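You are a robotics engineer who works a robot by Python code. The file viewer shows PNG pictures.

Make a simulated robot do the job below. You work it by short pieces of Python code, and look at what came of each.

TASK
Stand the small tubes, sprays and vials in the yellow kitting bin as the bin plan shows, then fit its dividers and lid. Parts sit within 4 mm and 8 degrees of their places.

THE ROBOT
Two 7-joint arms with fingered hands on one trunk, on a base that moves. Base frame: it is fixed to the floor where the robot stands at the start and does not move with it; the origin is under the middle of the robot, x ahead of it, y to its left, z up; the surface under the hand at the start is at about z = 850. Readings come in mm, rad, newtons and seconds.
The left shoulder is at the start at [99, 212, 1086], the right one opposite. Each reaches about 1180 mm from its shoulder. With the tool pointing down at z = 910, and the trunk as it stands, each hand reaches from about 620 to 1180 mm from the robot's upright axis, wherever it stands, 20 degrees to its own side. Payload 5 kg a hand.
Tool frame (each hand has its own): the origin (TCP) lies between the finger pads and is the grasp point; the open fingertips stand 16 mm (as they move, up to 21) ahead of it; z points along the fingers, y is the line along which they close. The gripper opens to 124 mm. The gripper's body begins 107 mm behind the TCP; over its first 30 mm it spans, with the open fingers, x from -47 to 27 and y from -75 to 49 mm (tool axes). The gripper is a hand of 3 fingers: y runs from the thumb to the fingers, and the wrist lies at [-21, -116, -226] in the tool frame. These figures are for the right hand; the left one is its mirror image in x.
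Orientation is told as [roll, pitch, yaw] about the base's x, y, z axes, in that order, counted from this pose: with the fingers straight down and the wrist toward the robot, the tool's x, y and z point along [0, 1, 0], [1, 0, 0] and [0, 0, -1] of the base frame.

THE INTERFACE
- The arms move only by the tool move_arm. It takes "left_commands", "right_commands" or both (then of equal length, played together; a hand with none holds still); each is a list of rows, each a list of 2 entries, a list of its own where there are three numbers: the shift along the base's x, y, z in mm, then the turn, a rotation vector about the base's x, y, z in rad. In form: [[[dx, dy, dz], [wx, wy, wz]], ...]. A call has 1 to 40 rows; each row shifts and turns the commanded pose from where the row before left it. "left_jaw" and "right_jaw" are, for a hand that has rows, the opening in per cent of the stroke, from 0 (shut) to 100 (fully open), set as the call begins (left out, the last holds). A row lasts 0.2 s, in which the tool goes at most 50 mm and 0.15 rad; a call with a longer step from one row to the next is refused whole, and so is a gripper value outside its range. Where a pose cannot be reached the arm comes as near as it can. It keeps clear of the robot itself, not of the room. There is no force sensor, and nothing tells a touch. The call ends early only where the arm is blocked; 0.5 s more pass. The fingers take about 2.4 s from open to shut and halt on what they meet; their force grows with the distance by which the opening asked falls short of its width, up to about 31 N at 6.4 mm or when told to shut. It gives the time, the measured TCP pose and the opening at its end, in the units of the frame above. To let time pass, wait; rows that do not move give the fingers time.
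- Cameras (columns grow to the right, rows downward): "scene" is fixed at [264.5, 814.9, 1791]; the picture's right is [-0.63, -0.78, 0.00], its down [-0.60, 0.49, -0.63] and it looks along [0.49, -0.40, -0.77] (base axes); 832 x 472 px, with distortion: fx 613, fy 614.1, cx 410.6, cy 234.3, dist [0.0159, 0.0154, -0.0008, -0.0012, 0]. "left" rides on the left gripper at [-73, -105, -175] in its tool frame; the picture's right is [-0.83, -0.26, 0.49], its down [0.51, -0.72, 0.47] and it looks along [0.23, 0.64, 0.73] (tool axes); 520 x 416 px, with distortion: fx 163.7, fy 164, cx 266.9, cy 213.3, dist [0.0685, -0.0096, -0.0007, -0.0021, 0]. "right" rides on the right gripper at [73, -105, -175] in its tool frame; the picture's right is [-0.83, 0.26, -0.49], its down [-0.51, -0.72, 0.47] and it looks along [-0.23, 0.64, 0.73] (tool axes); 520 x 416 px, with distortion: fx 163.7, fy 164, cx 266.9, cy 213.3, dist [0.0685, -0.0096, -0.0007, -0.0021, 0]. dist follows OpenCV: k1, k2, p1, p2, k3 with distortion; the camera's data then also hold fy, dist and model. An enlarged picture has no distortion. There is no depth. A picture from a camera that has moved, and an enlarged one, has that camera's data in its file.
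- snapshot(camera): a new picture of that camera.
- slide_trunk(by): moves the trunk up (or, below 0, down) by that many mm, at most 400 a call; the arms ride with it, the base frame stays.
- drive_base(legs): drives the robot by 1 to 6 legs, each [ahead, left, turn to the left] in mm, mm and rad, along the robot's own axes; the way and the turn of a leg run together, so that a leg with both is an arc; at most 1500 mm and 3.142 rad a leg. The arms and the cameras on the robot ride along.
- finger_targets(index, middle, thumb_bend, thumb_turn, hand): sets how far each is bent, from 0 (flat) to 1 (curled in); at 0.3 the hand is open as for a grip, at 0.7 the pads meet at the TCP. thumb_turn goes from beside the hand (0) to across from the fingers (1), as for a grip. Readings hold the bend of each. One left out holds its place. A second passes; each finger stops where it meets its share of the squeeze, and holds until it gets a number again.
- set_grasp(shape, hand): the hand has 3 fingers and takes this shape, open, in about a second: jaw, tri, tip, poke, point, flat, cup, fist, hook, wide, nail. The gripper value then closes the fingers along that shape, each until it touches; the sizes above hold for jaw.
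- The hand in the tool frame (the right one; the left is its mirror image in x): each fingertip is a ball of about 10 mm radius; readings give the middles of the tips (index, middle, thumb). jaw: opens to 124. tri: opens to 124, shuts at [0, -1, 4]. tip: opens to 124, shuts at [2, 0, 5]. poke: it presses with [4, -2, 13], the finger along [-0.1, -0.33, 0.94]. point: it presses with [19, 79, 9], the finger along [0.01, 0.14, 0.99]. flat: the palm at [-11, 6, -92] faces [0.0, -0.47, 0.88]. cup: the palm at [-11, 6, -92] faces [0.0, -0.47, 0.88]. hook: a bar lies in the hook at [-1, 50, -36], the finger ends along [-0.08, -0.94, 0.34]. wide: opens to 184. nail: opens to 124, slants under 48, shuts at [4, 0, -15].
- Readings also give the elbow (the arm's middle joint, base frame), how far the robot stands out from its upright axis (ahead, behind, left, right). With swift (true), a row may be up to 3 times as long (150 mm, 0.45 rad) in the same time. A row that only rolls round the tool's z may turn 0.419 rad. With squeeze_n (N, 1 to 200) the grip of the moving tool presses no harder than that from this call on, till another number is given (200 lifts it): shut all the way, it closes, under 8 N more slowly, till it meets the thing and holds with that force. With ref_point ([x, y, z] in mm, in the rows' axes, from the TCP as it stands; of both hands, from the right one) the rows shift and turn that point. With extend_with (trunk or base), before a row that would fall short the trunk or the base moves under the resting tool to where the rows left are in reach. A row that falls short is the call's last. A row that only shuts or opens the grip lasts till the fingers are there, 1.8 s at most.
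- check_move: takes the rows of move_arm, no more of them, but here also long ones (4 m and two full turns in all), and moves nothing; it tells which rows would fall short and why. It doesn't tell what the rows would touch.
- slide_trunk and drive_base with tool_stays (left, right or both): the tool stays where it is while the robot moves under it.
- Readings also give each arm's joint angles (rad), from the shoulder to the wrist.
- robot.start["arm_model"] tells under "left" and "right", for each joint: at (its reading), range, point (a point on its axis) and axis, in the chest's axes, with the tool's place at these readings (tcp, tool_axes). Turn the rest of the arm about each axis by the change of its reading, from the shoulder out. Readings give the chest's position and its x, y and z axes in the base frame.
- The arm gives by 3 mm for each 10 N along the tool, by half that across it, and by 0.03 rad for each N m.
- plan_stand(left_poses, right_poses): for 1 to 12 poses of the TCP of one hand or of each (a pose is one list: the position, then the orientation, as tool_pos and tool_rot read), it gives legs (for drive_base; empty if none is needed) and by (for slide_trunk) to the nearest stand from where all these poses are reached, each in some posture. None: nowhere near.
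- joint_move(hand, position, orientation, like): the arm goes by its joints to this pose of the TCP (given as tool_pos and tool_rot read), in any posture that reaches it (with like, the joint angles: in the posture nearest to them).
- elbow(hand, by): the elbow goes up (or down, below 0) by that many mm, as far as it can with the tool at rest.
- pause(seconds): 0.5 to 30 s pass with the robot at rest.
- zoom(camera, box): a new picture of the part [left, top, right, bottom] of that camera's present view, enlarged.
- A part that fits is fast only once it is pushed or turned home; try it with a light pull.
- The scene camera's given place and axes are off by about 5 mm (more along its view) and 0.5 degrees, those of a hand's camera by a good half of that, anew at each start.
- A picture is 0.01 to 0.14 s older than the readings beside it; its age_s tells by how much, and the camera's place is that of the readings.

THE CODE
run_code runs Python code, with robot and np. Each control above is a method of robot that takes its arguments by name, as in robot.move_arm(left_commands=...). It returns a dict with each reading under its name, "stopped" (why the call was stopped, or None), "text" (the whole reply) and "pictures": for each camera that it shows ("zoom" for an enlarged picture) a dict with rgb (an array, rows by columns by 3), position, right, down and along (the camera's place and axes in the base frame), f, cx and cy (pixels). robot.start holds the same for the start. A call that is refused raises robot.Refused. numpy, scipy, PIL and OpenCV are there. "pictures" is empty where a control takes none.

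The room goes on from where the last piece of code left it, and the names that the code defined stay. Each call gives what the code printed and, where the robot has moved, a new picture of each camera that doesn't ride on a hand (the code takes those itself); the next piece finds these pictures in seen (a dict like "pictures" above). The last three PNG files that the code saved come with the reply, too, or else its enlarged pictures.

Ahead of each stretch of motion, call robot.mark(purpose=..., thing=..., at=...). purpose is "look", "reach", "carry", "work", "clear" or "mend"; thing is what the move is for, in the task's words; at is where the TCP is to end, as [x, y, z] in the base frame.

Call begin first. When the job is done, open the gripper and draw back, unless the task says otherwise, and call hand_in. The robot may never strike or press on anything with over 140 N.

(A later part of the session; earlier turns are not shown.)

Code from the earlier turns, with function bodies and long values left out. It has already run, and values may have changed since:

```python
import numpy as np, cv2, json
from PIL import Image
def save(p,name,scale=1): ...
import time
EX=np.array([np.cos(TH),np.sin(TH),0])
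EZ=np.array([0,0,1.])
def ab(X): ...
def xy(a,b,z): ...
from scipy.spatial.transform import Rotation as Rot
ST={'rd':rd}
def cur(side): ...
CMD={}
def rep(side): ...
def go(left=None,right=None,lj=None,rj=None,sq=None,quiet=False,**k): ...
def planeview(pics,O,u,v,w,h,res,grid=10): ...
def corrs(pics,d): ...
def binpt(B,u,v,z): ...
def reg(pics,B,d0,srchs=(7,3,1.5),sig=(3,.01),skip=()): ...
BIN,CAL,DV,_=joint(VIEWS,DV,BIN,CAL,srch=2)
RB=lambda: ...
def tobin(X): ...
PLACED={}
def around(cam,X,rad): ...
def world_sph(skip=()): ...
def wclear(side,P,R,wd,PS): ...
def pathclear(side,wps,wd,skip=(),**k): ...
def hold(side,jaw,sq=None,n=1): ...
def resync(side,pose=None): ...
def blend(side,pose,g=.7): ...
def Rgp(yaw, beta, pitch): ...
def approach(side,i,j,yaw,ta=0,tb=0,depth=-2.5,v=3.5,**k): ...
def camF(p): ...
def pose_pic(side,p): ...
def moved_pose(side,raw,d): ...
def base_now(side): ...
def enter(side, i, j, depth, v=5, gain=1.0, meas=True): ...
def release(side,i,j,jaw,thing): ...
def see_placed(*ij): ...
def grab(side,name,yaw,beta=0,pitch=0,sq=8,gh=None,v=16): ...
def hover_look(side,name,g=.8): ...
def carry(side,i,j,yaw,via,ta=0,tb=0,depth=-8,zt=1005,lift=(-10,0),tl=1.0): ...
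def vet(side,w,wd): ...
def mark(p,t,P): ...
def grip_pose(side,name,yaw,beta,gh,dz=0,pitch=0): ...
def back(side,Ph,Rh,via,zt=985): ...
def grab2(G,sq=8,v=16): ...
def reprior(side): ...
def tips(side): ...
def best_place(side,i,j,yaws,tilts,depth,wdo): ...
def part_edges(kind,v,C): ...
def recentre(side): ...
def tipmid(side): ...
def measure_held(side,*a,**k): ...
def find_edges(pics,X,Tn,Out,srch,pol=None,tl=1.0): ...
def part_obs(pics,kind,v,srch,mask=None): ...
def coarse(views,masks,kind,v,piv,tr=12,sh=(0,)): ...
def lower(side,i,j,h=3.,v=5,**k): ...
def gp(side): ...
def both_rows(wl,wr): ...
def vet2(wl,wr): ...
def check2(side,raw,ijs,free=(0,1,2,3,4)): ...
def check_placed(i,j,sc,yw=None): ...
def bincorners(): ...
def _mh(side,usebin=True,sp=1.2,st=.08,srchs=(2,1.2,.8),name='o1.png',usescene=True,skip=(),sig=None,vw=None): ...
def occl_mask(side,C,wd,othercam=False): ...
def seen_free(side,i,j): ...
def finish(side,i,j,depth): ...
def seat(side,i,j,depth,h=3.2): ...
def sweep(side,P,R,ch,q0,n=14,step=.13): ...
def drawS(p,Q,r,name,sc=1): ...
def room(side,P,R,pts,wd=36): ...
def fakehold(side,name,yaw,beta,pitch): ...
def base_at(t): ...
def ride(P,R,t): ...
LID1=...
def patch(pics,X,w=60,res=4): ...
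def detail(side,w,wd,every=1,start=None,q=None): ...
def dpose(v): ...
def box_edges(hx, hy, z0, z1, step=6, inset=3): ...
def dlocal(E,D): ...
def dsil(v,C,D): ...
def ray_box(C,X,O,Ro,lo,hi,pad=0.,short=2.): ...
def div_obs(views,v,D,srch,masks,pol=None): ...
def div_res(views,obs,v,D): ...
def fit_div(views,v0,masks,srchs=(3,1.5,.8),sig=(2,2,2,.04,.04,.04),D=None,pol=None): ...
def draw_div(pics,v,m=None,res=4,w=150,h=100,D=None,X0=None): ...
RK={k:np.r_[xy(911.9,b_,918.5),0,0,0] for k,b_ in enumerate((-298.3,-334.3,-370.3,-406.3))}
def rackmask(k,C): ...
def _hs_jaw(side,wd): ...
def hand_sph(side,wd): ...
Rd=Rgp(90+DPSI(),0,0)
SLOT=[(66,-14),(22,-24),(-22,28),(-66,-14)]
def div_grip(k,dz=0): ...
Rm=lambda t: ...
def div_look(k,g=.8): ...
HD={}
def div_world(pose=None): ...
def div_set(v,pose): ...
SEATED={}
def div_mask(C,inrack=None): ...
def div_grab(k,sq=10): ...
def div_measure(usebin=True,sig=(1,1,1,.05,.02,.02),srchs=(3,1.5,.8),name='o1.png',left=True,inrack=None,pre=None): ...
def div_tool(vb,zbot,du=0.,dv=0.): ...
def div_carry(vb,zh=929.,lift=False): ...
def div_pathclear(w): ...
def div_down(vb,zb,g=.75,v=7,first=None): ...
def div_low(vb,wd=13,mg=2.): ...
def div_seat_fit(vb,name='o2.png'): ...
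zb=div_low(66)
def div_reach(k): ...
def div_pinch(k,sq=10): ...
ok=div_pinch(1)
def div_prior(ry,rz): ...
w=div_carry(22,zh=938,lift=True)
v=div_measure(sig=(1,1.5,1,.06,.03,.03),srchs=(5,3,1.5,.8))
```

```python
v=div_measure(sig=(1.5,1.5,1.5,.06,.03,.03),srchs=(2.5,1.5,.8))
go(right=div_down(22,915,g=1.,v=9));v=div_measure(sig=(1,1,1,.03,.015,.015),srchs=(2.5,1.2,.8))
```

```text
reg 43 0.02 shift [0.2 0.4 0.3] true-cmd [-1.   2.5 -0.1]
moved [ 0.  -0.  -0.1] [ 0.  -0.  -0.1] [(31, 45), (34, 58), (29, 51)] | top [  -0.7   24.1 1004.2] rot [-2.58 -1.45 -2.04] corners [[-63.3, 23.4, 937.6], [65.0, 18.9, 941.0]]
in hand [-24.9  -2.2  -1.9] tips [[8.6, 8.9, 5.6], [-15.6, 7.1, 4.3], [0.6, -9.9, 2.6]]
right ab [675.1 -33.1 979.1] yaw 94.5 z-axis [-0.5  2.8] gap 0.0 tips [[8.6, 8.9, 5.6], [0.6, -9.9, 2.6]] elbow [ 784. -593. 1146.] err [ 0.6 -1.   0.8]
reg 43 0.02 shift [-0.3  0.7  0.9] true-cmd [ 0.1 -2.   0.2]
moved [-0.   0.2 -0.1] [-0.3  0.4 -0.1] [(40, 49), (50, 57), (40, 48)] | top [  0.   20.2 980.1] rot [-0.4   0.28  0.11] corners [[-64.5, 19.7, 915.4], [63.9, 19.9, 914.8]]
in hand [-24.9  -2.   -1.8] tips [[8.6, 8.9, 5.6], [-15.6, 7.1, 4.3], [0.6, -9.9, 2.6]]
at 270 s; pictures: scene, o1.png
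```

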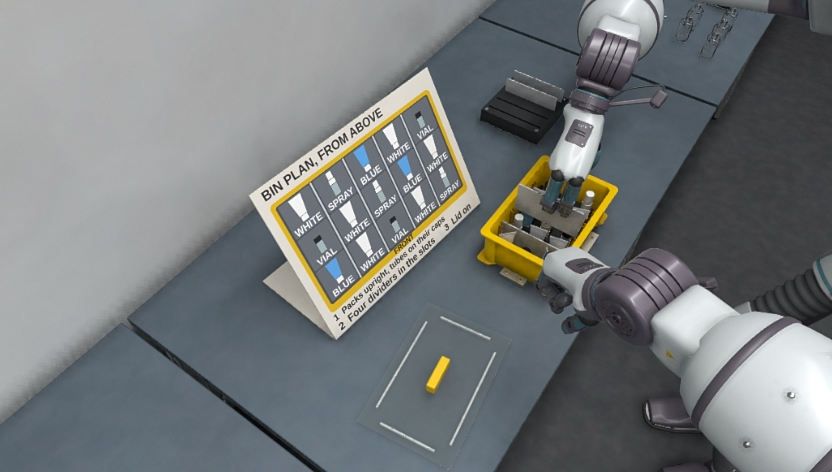

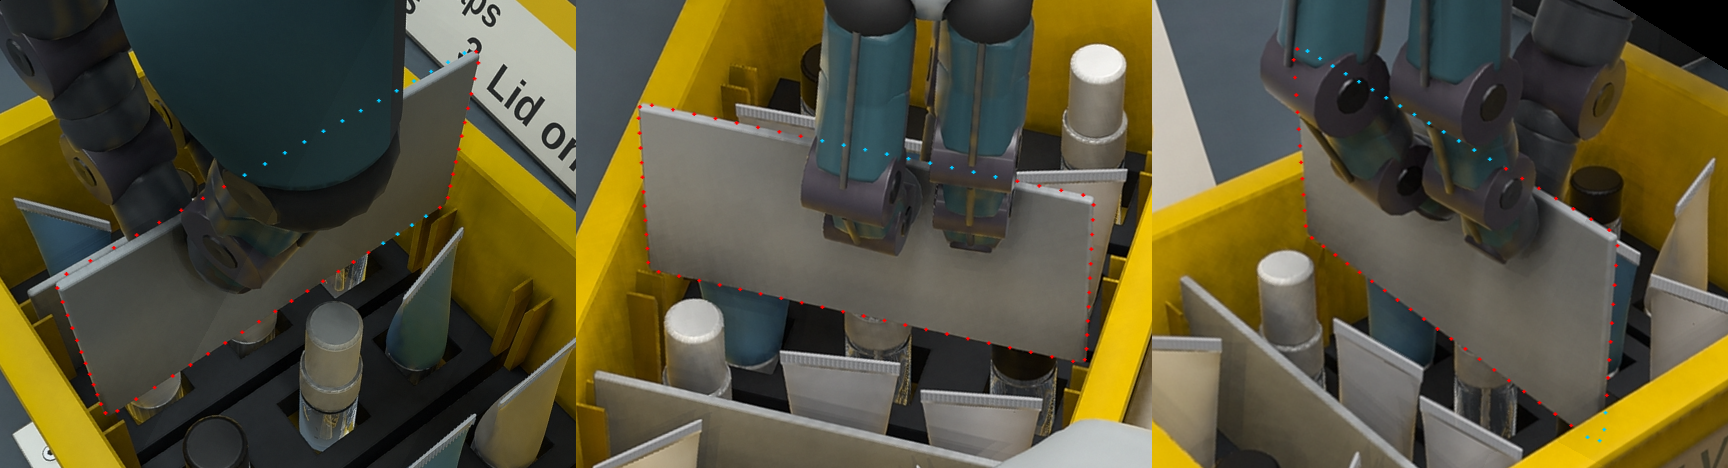

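```python
def div_enter(vb,g=.9):
    zb=div_low(vb);print('zb',zb);O0=HD['O'].copy()
    O,Ro=dpose(HD['v']);z0=(O-65*Ro[:,2])[2];w=div_down(vb,zb,g=g,v=8)
    P,R=w[-1][:2];w=[(P+[0,0,min(z0-2.5,913)-zb],R,4 if z0<920 else 8),(P+[0,0,901-zb],R,6),(P,R,9)]
    go(right=w,acc=1 if z0<920 else 2);v=div_measure(sig=(1,1,1,.02,.015,.01),srchs=(2.5,1.2,.8))
    t=tobin(v[:3])[0];return abs(t[1]-vb)<1.6 and abs(t[0])<2.5 and abs(HD['O'][2]-O0[2])<2 and abs(v[5])<.016
def div_let(vb):
    mark('clear','divider',CMD['right'][0]+[0,0,50]);hold('right',11);time.sleep(.6)
    v,q=div_seat_fit(vb);SEATED[vb]=v
ok=div_enter(22);print(ok)
if ok:div_let(22)
```

```text
zb 872.5
right ab [675.9 -33.7 936.6] yaw 94.7 z-axis [0.1 3. ] gap 0.0 tips [[8.6, 8.9, 5.6], [-0.2, -11.4, 3.9]] elbow [ 775. -596. 1133.] err [ 1.3 -1.2  0.9]
reg 38 0.03 shift [-0.2 -0.  -0.6] true-cmd [ 1.2 -1.   0.3]
moved [ 0.2 -0.1 -1. ] [ 1.   0.2 -0.2] [(27, 33), (26, 37), (9, 16)] | top [  1.4  20.7 936.9] rot [ 0.92  0.06 -0.08] corners [[-62.9, 21.8, 871.9], [65.5, 21.7, 871.8]]
in hand [-25.1  -2.2  -0.8] tips [[8.6, 8.9, 5.6], [-15.6, 7.1, 4.3], [-0.2, -11.4, 3.9]]
True
right ab [675.5 -33.9 936.7] yaw 94.7 z-axis [-0.  3.] gap 12.6 tips [[9.6, 15.4, 5.0], [0.4, -18.6, 4.0]] elbow [ 775. -596. 1133.] err [ 0.9 -1.4  1. ]
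seat 22 [  1.8  22.5 918.8] [ 0.   -0.34  0.26] [(17, 17), (7, 7), (8, 10)]
at 273 s; pictures: scene, o1.png, o2.png
```

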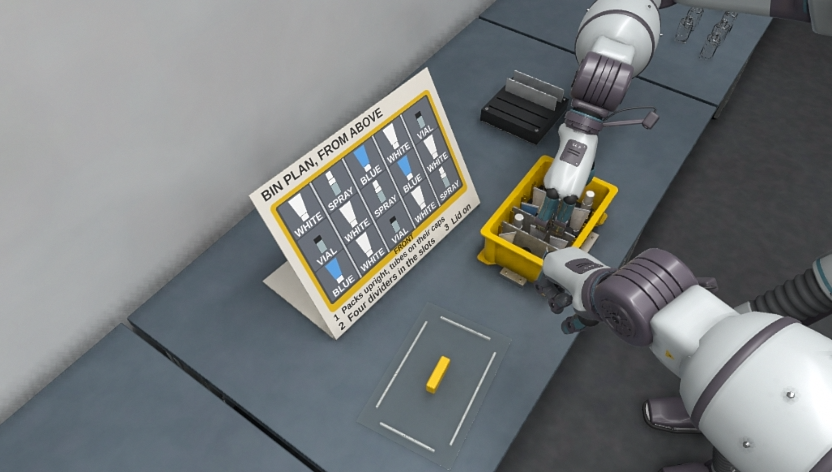

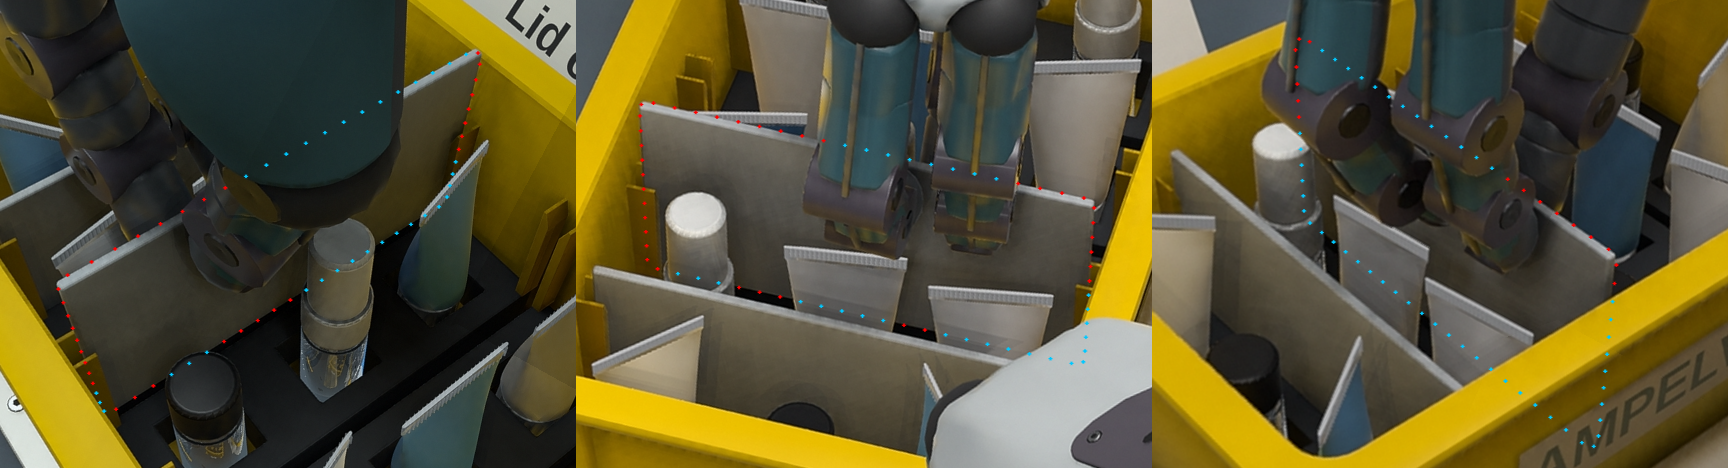

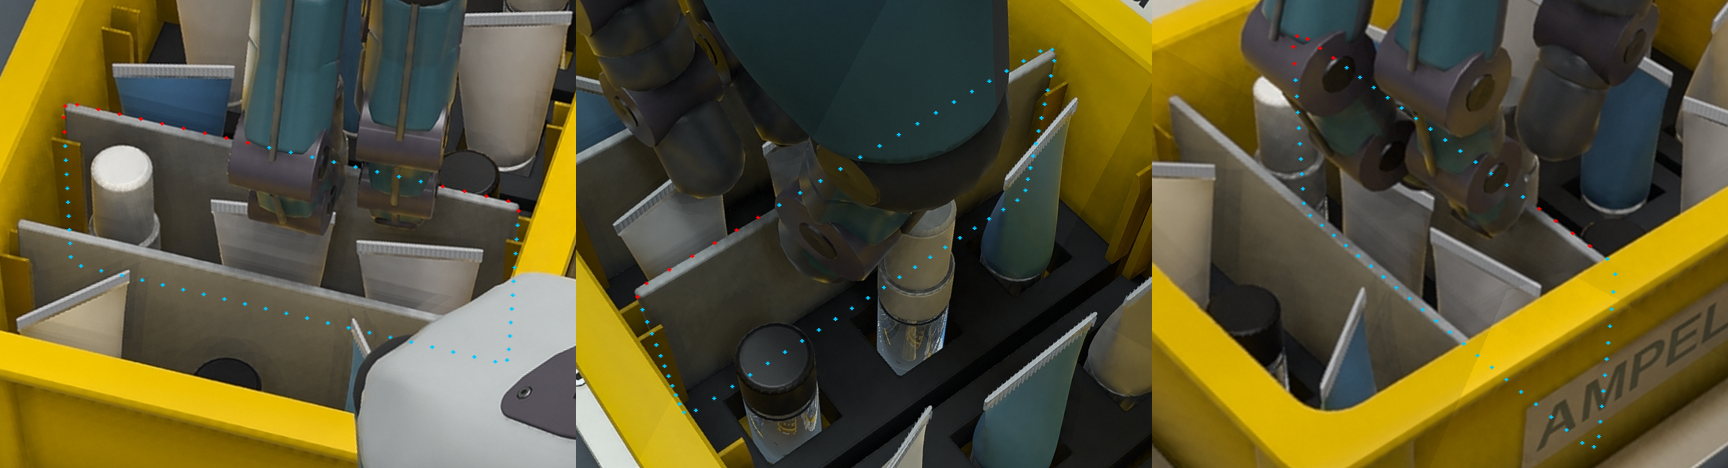

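```python
def div_prior(rx,ry,rz):
    P,R=CMD['right'];Ro=RB()@Rot.from_rotvec(np.radians([rx,ry,rz])).as_matrix();G=np.array([0,-1.,4.]);gl=HD['R'].T@(G-HD['O'])
    HD['R']=R.T@Ro;HD['O']=G-HD['R']@gl
div_reach(2);ok=div_pinch(2);print(ok)
if ok:
    div_prior(-1.5,0,-2.8);w=div_carry(-22,zh=938,lift=True);c=div_pathclear(w);print(c)
    if min(c[2:])>4:
        mark('carry','divider',binpt(BIN,SLOT[2][1],SLOT[2][0],936));go(right=w)
        v=div_measure(sig=(1,1.5,1,.06,.03,.03),srchs=(5,3,1.5,.8))
```

```text
rack 2 [ 0.2 -0.4  0.1] [(32, 32)]
[4.3, 13.0, 25.0, 32.4, 25.3, 24.7, 26.1, 43.8, 37.3, 37.1, 29.7, 13.5, -1.6, -12.8, -17.7]
right ab [ 942.6 -372.4  917.1] yaw 90.7 z-axis [ 0.1 -0.2] gap 12.6 tips [[9.6, 15.4, 5.0], [0.4, -18.6, 4.0]] elbow [ 667. -796. 1253.] err [ 1.9 -2.5 -0.2]
before pinch: top in hand [29.   1.9 -0.8] [(23, 24)] tcp over top -1.0
False
at 276 s; pictures: scene, o1.png
```

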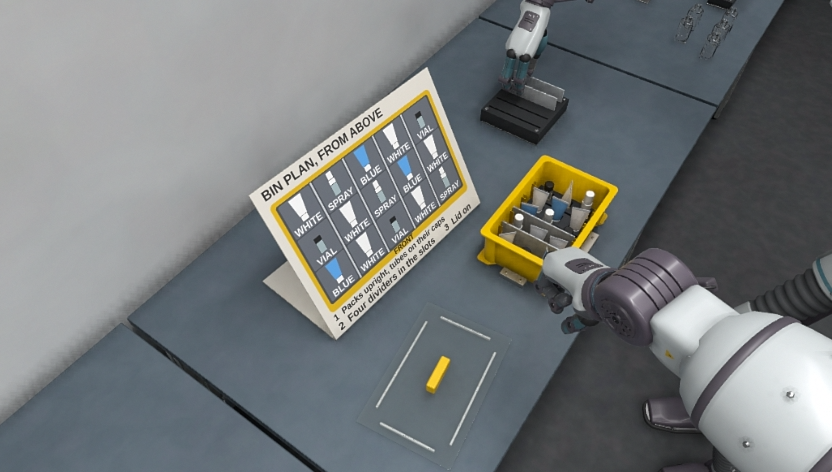

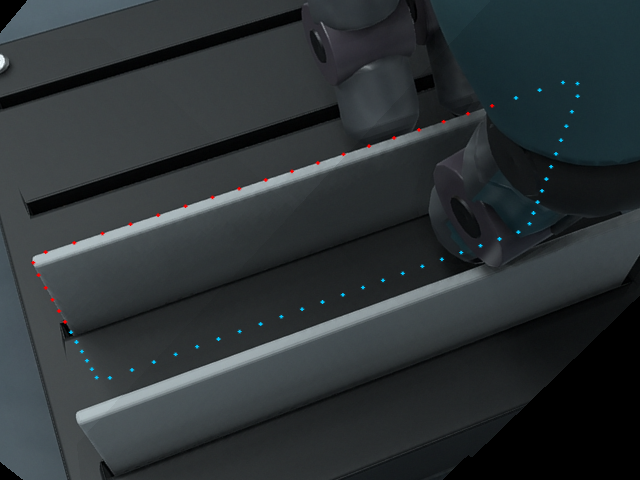

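```python
resync('right');P,R=CMD['right'];go(right=[(P+R[:,1]*2.7,R,5)])
ok=div_pinch(2);print(ok)
if ok:
    resync('right');div_prior(-1.5,0,-2.8);w=div_carry(-22,zh=938,lift=True);c=div_pathclear(w);print(c)
    if min(c[2:])>4:
        mark('carry','divider',binpt(BIN,SLOT[2][1],SLOT[2][0],936));go(right=w)
        v=div_measure(sig=(1,1.5,1,.06,.03,.03),srchs=(5,3,1.5,.8))
```

```text
right ab [ 942.4 -368.5  916.9] yaw 90.7 z-axis [ 0.1 -0.2] gap 12.6 tips [[9.6, 15.4, 5.0], [0.4, -18.6, 4.0]] elbow [ 672. -794. 1251.] err [-0.1  1.2 -0.2]
before pinch: top in hand [29.1 -2.1 -2.3] [(23, 23)] tcp over top -1.9
right ab [ 940.9 -367.3  917.2] yaw 90.7 z-axis [ 0.1 -0.2] gap 0.0 tips [[9.2, 8.5, 5.0], [0.3, -11.0, 3.0]] elbow [ 672. -794. 1251.] err [-1.7  2.4  0.1]
[[9.2, 8.5, 5.0], [-16.5, 8.0, 5.3], [0.3, -11.0, 3.0]]
True
[4.2, 9.5, 19.1, 31.7, 32.8, 40.7, 65.5, 96.8, 76.9, 45.5, 26.9, 26.9, 27.2, 21.8, 11.0, 6.0]
right ab [ 731.5  -75.1 1001.1] yaw 93.0 z-axis [-0.2  1.4] gap 0.0 tips [[9.2, 8.5, 5.0], [0.3, -11.0, 3.0]] elbow [ 774. -635. 1176.] err [2.4 0.1 0.3]
reg 48 0.01 shift [-0.3 -0.9 -0.6] true-cmd [ 1.7 -0.4  0.3]
moved [ 0.2 -0.9 -0.8] [-1.9 -1.3  1.8] [(47, 50), (43, 53), (42, 55)] | top [   1.9  -23.  1002.6] rot [-1.81 -1.01  1.35] corners [[-61.1, -26.6, 936.6], [67.2, -23.5, 938.8]]
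in hand [28.9 -0.3 -1.5] tips [[9.2, 8.5, 5.0], [-16.5, 8.0, 5.3], [0.3, -11.0, 3.0]]
at 282 s; pictures: scene, o1.png
```

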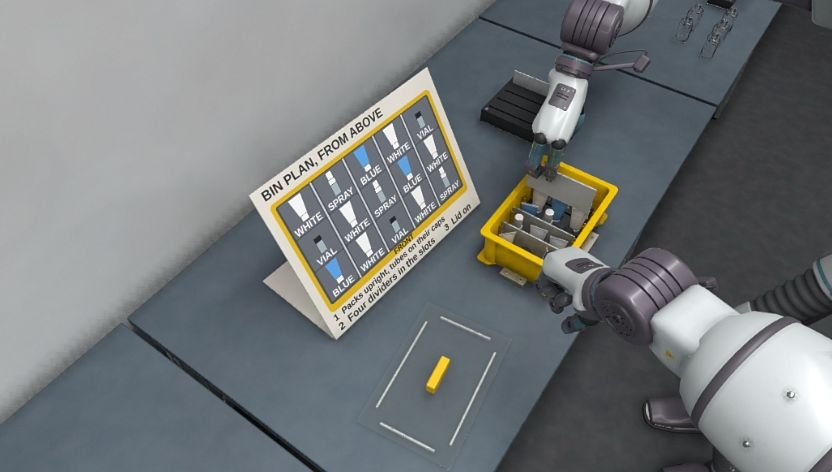

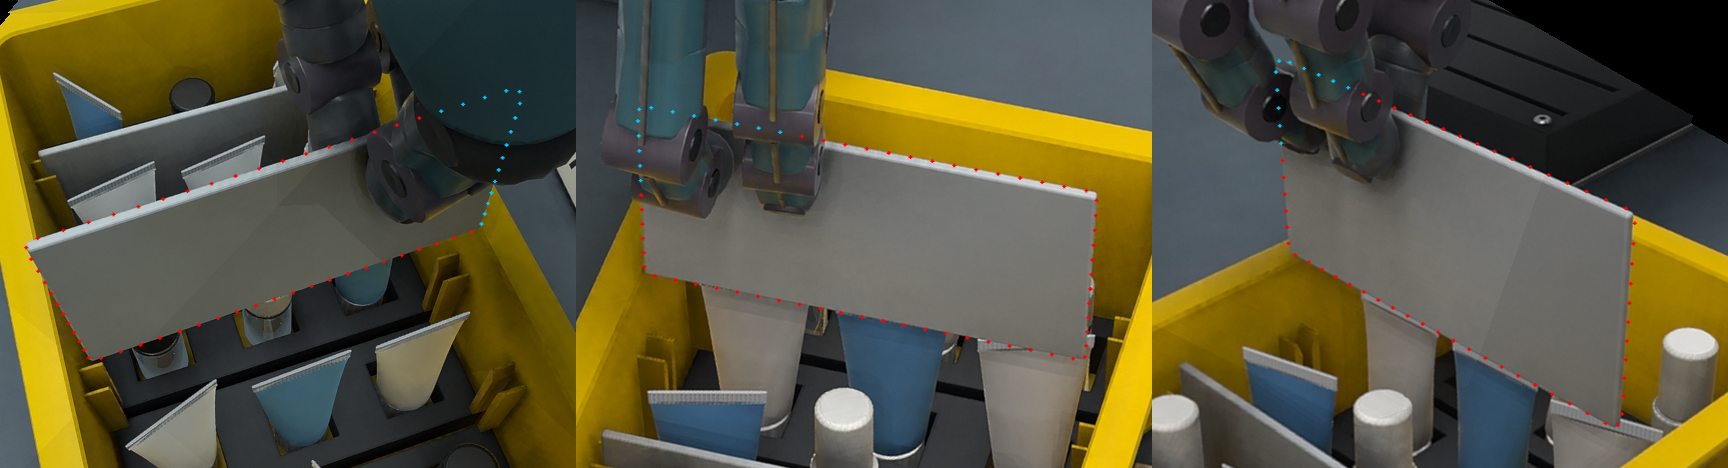

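```python
go(right=div_down(-22,915,g=1.,v=9,first=930));v=div_measure(sig=(1,1,1,.03,.015,.015),srchs=(2.5,1.2,.8))
```

```text
right ab [728.8 -74.7 978.5] yaw 92.1 z-axis [-1.2  3.3] gap 0.0 tips [[9.2, 8.5, 5.0], [0.3, -11.0, 3.0]] elbow [ 767. -648. 1170.] err [-0.   0.5  0.5]
reg 45 0.01 shift [ 0.7 -0.2  0.2] true-cmd [-0.7 -0.4 -0.4]
moved [-0.1  1.   0.4] [-1.  -0.   0.1] [(41, 51), (38, 53), (31, 50)] | top [ -0.8 -21.6 979.9] rot [-0.92 -0.11  0.47] corners [[-64.8, -23.2, 914.8], [63.6, -22.1, 915.1]]
in hand [28.9  0.7 -1.9] tips [[9.2, 8.5, 5.0], [-16.5, 8.0, 5.3], [0.3, -11.0, 3.0]]
at 283 s; pictures: scene, o1.png
```

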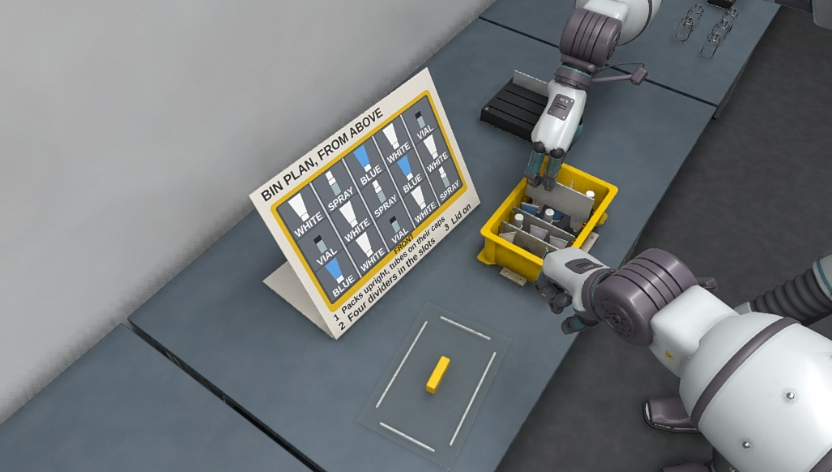

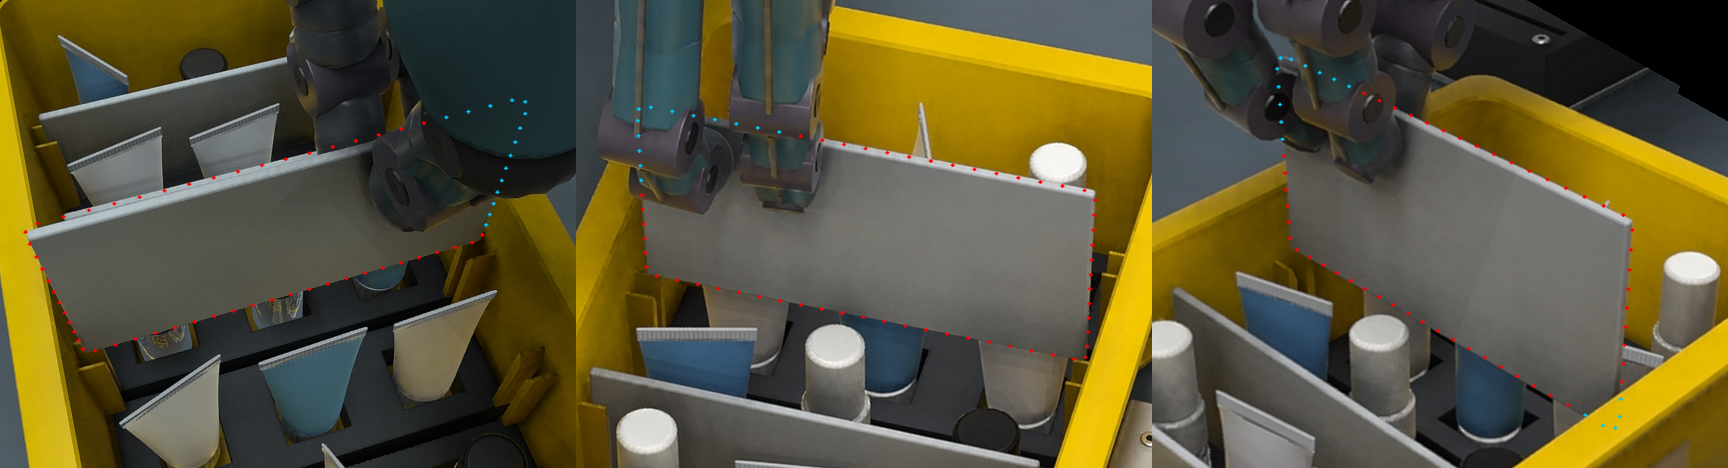

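```python
v=HD['v'].copy();v[:3]+=RB()@np.array([0,-.9,-.3]);v[3]+=np.radians(.9);div_set(v,HD['pose'])
ok=div_enter(-22,g=.7);print(ok)
if ok:div_let(-22)
```

```text
zb 873.5
right ab [729.7 -76.9 938.4] yaw 91.6 z-axis [-1.1  3.4] gap 0.0 tips [[9.2, 8.5, 5.0], [0.3, -11.0, 3.0]] elbow [ 759. -646. 1152.] err [ 1.1 -1.6  2.1]
reg 46 0.01 shift [-0.8 -0.4 -1.1] true-cmd [-0.3 -0.4  0.1]
moved [ 0.1  0.1 -0.4] [-0.  -0.1 -0.1] [(30, 36), (27, 32), (16, 24)] | top [ -0.4 -22.3 938.2] rot [-0.05 -0.13 -0.1 ] corners [[-64.5, -22.3, 873.1], [63.9, -22.5, 873.4]]
in hand [28.8 -0.1 -1.2] tips [[9.2, 8.5, 5.0], [-16.5, 8.0, 5.3], [0.3, -11.0, 3.0]]
True
right ab [729.6 -76.9 938.7] yaw 91.6 z-axis [-1.1  3.4] gap 12.7 tips [[8.3, 15.7, 5.0], [-1.7, -17.9, 4.1]] elbow [ 759. -646. 1152.] err [ 1.  -1.6  2.4]
seat -22 [  1.5 -22.2 918.4] [0.   0.05 0.1 ] [(14, 14), (16, 16), (13, 13)]
at 286 s; pictures: scene, o1.png, o2.png
```

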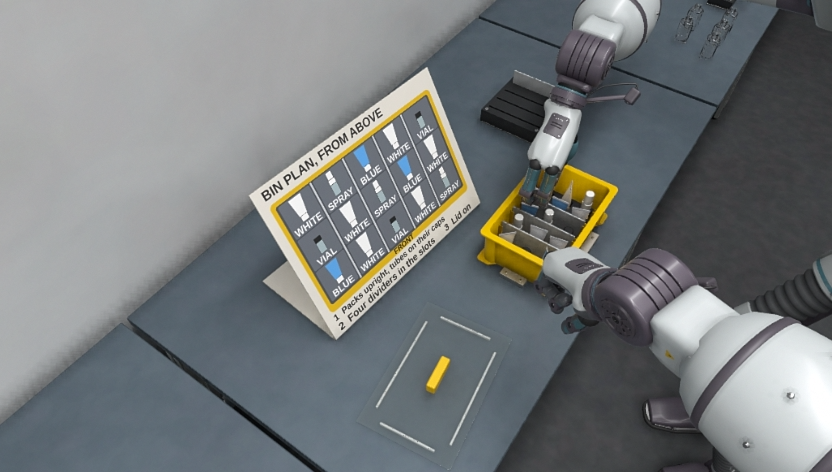

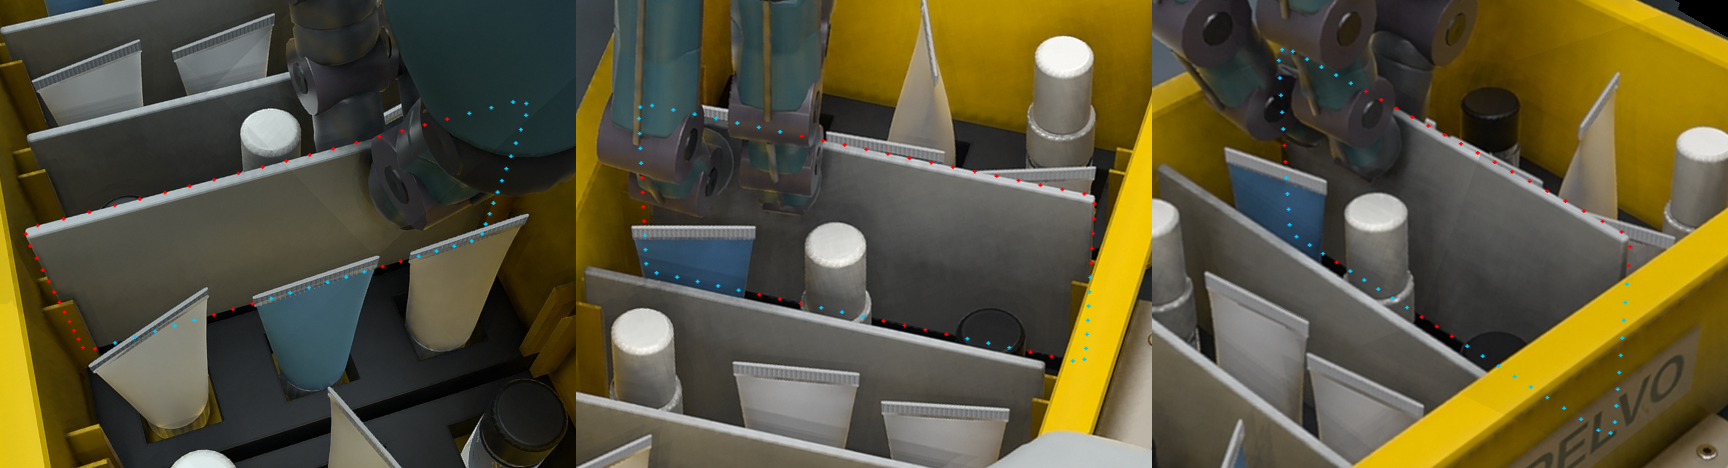

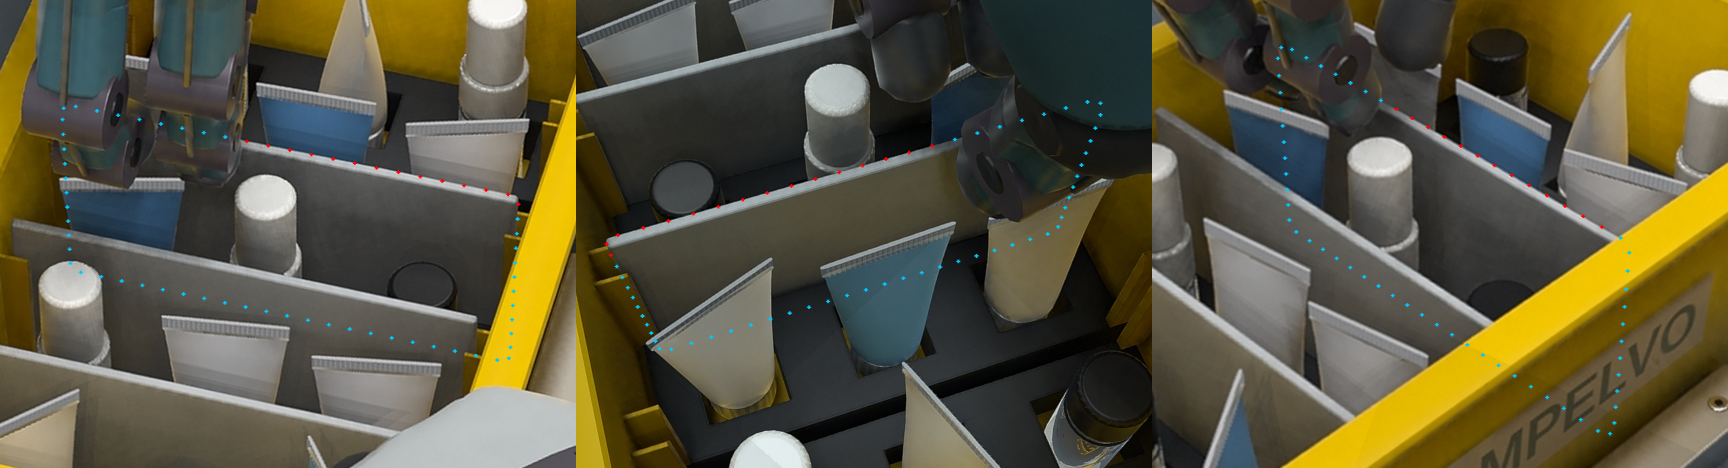

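```python
blend('right',HD['pose'],.5);blend('right',cur('right'),.3)
div_reach(3);ok=div_pinch(3);print(ok)
if ok:
    div_prior(-2,0,-2.5);w=div_carry(-66,zh=938,lift=True);c=div_pathclear(w);print(c)
    if min(c[2:])>4:
        mark('carry','divider',binpt(BIN,SLOT[3][1],SLOT[3][0],936));go(right=w)
        v=div_measure(sig=(1,1.5,1,.06,.03,.03),srchs=(5,3,1.5,.8))
```

```text
rack 3 [ 0.3 -0.4  0.1] [(19, 19)]
[4.4, 13.8, 21.0, 24.5, 25.4, 28.5, 39.2, 37.2, 37.1, 29.2, 12.7, -2.0, -12.9, -17.7]
right ab [ 898.6 -404.7  916.9] yaw 90.4 z-axis [-0.2 -0.1] gap 12.7 tips [[8.3, 15.7, 5.0], [-1.7, -17.9, 4.1]] elbow [ 634. -825. 1293.] err [-0.5  1.4 -0.4]
before pinch: top in hand [-15.3  -1.5  -1.6] [(15, 15)] tcp over top -1.5
right ab [ 898.6 -405.   917.1] yaw 90.4 z-axis [-0.1 -0.1] gap 2.1 tips [[9.0, 9.5, 5.0], [-0.4, -10.6, 2.9]] elbow [ 633. -823. 1291.] err [-0.4  1.1 -0.2]
[[9.0, 9.5, 5.0], [-15.5, 10.0, 4.8], [-0.4, -10.6, 2.9]]
True
[3.7, 9.0, 18.4, 32.2, 51.3, 74.2, 94.3, 104.8, 107.5, 84.8, 52.8, 28.7, 26.6, 21.5, 11.0, 6.0]
right ab [ 685.3 -117.9 1002.1] yaw 92.8 z-axis [0.2 1.7] gap 2.1 tips [[9.0, 9.5, 5.0], [-0.4, -10.6, 2.9]] elbow [ 753. -680. 1184.] err [0.2 1.7 0.7]
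reg 26 0.01 shift [-0.5  0.2 -0.9] true-cmd [-0.2  1.1 -1. ]
moved [-0.1  2.4  0.5] [-1.8  0.6  2.2] [(37, 38), (51, 58), (49, 56)] | top [  -0.3  -62.5 1002.5] rot [-2.09  0.5   2.02] corners [[-65.0, -67.1, 938.2], [63.4, -62.6, 937.0]]
in hand [-15.3   0.9  -2.1] tips [[9.0, 9.5, 5.0], [-15.5, 10.0, 4.8], [-0.4, -10.6, 2.9]]
at 294 s; pictures: scene, o1.png
```

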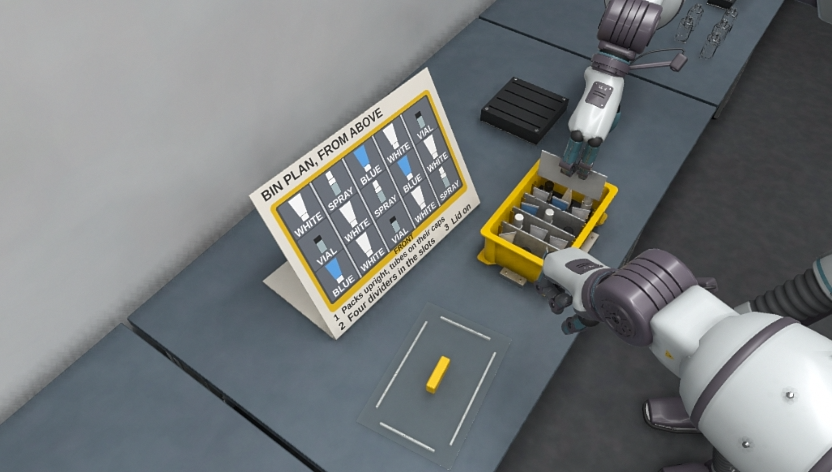

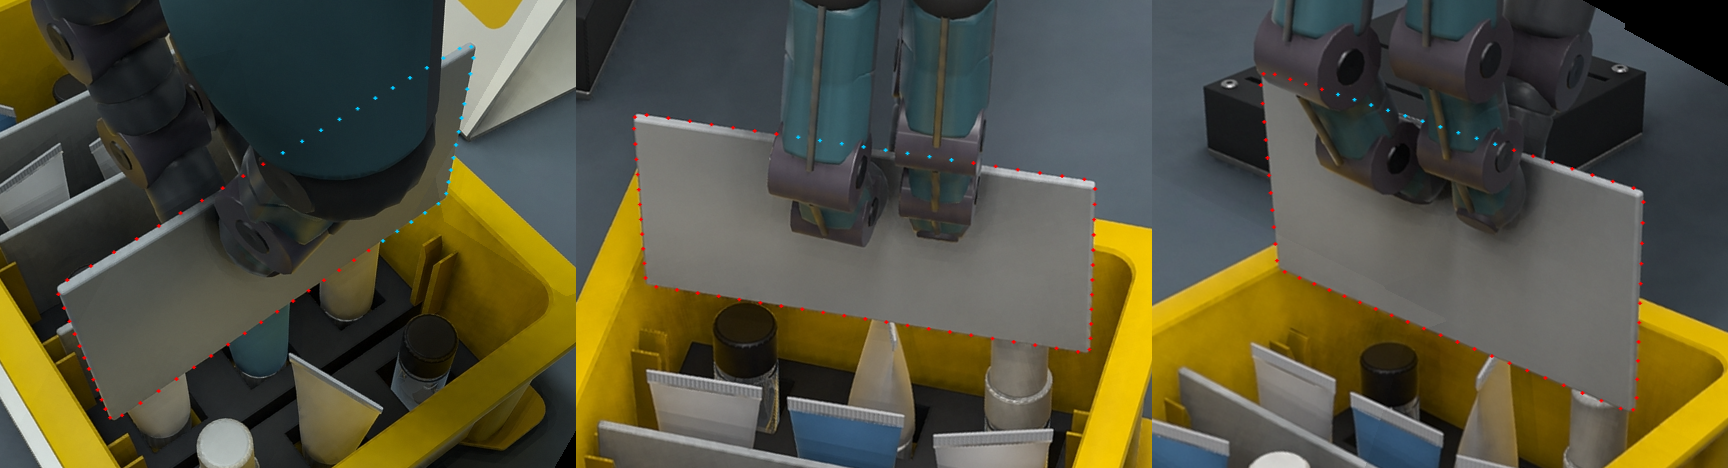

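```python
go(right=div_down(-66,915,g=1.,v=9,first=928));v=div_measure(sig=(.6,.6,.6,.012,.01,.01),srchs=(1.5,1.,.8))
```

```text
right ab [ 683.6 -121.7  978. ] yaw 91.0 z-axis [0.7 4. ] gap 2.0 tips [[7.9, 9.3, 4.4], [-0.4, -10.6, 2.9]] elbow [ 744. -693. 1182.] err [-1.6 -0.4  0.3]
reg 41 0.02 shift [-0.3  0.5 -0. ] true-cmd [-1.5 -0.2 -0.6]
moved [ 0.2 -0.8  0.9] [ 0.7  0.1 -0.2] [(30, 33), (41, 57), (36, 51)] | top [ -1.4 -66.9 980.4] rot [ 1.03  0.01 -0.  ] corners [[-65.6, -65.7, 915.4], [62.8, -65.7, 915.4]]
in hand [-15.5   0.2  -3.1] tips [[7.9, 9.3, 4.4], [-15.3, 9.5, 4.5], [-0.4, -10.6, 2.9]]
at 295 s; pictures: scene, o1.png
```

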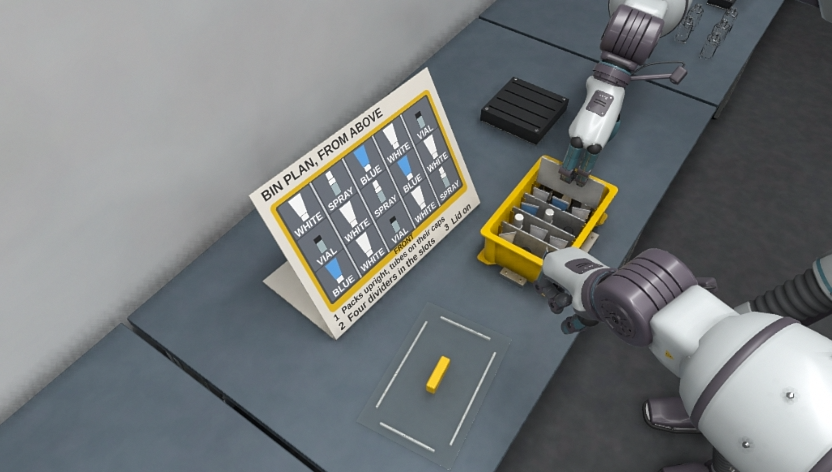

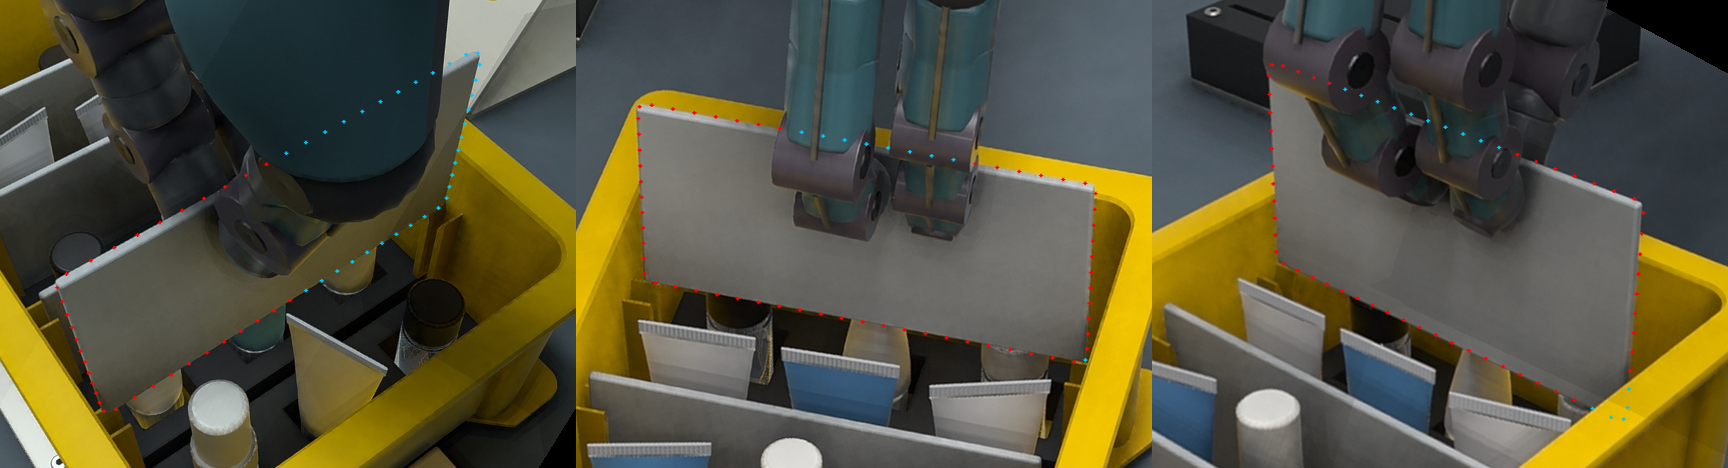

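```python
ok=div_enter(-66,g=.8);print(ok)
if ok:div_let(-66)
```

```text
zb 873.0
right ab [ 686.5 -122.2  936.3] yaw 91.0 z-axis [0.6 3.4] gap 2.0 tips [[7.9, 9.3, 4.4], [-0.4, -10.6, 2.9]] elbow [ 740. -690. 1163.] err [ 1.8 -1.4  1.6]
reg 43 0.03 shift [-0.4  0.5  0.5] true-cmd [ 1.3 -0.   0.5]
moved [-0.2  0.   0. ] [ 0.1 -0.   0.2] [(23, 25), (19, 28), (6, 19)] | top [  0.8 -66.2 938.5] rot [0.44 0.09 0.15] corners [[-63.5, -65.9, 873.6], [64.9, -65.5, 873.4]]
in hand [-15.3   0.2  -3.1] tips [[7.9, 9.3, 4.4], [-15.3, 9.5, 4.5], [-0.4, -10.6, 2.9]]
True
right ab [ 686.5 -122.2  936.3] yaw 91.0 z-axis [0.6 3.4] gap 14.0 tips [[7.7, 15.3, 4.7], [-0.5, -17.5, 2.6]] elbow [ 740. -690. 1163.] err [ 1.8 -1.4  1.6]
seat -66 [  0.8 -66.  918.5] [ 0.   -0.21 -0.09] [(16, 16), (9, 9), (8, 12)]
at 298 s; pictures: scene, o1.png, o2.png
```

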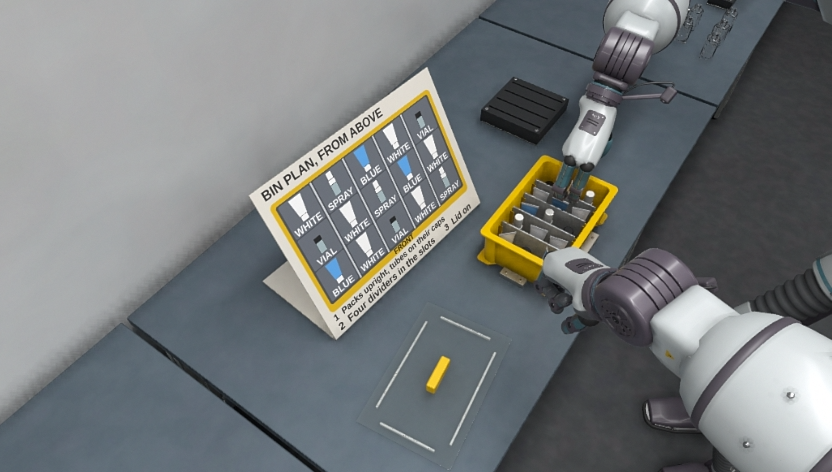

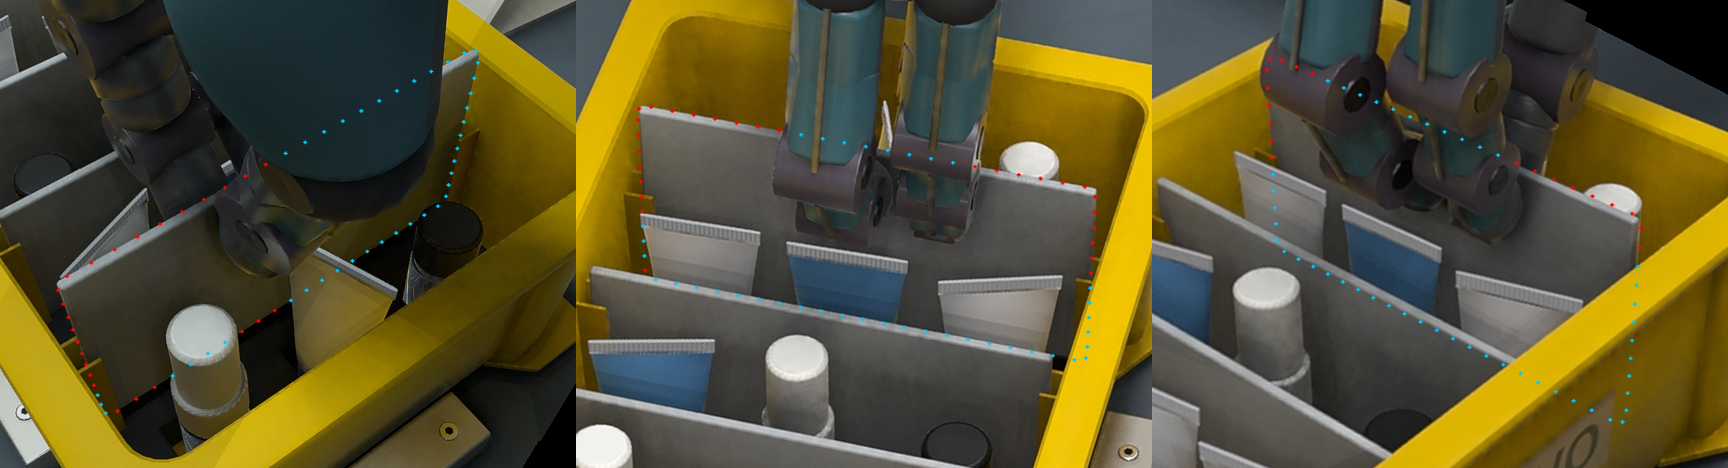

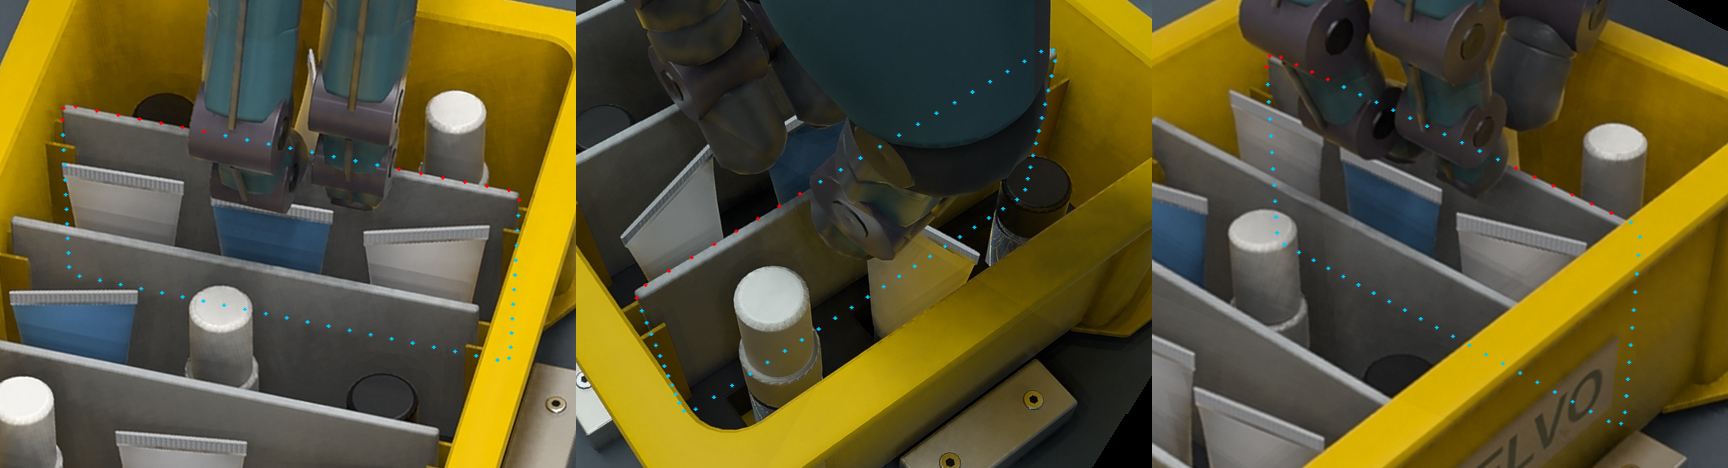

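```python
dL1,o,e=reg(LID1,BIN,CAL['left'],srchs=(4,2,1),sig=(1.5,.003),skip=list(PLACED));print(len(o),e,dL1-CAL['left'])
LCN=np.array([xy(a_,b_,z_) for a_,b_,z_ in[(766,454,850),(802,209,850),(640,182,850),(603,433,850)]])
SL=corrs(around('scene',LCN,25),CAL['scene']);L1=corrs(LID1,dL1)
r2=around('left',np.vstack([LCN,bincorners()]),25);d2,o,e=reg(r2,BIN,CAL['left'],srchs=(3,1.5,1),sig=(1,.003),skip=list(PLACED));L2=corrs(r2,d2)
for p in(SL,L1,L2):print(ab(p[0]['position']).round())
O=xy(703,320,856);ea=Rot.from_euler('z',np.radians(8)).apply(EX);eb=np.cross(EZ,ea)
Image.fromarray(planeview(SL,O,-eb,-ea,300,210,4.5,grid=10)).save('o1.png')
Image.fromarray(planeview(L1,O,-eb,-ea,300,210,4.5,grid=10)).save('o2.png')
Image.fromarray(planeview(L2,O,-eb,-ea,300,210,4.5,grid=10)).save('o3.png')
```

```text
51 0.021123770272499575 [-0.08  0.52  1.18  0.   -0.    0.  ]
[ 468.  718. 1792.]
[ 640.  421. 1183.]
[ 436.  185. 1184.]
at 298 s; pictures: o1.png, o2.png, o3.png
```

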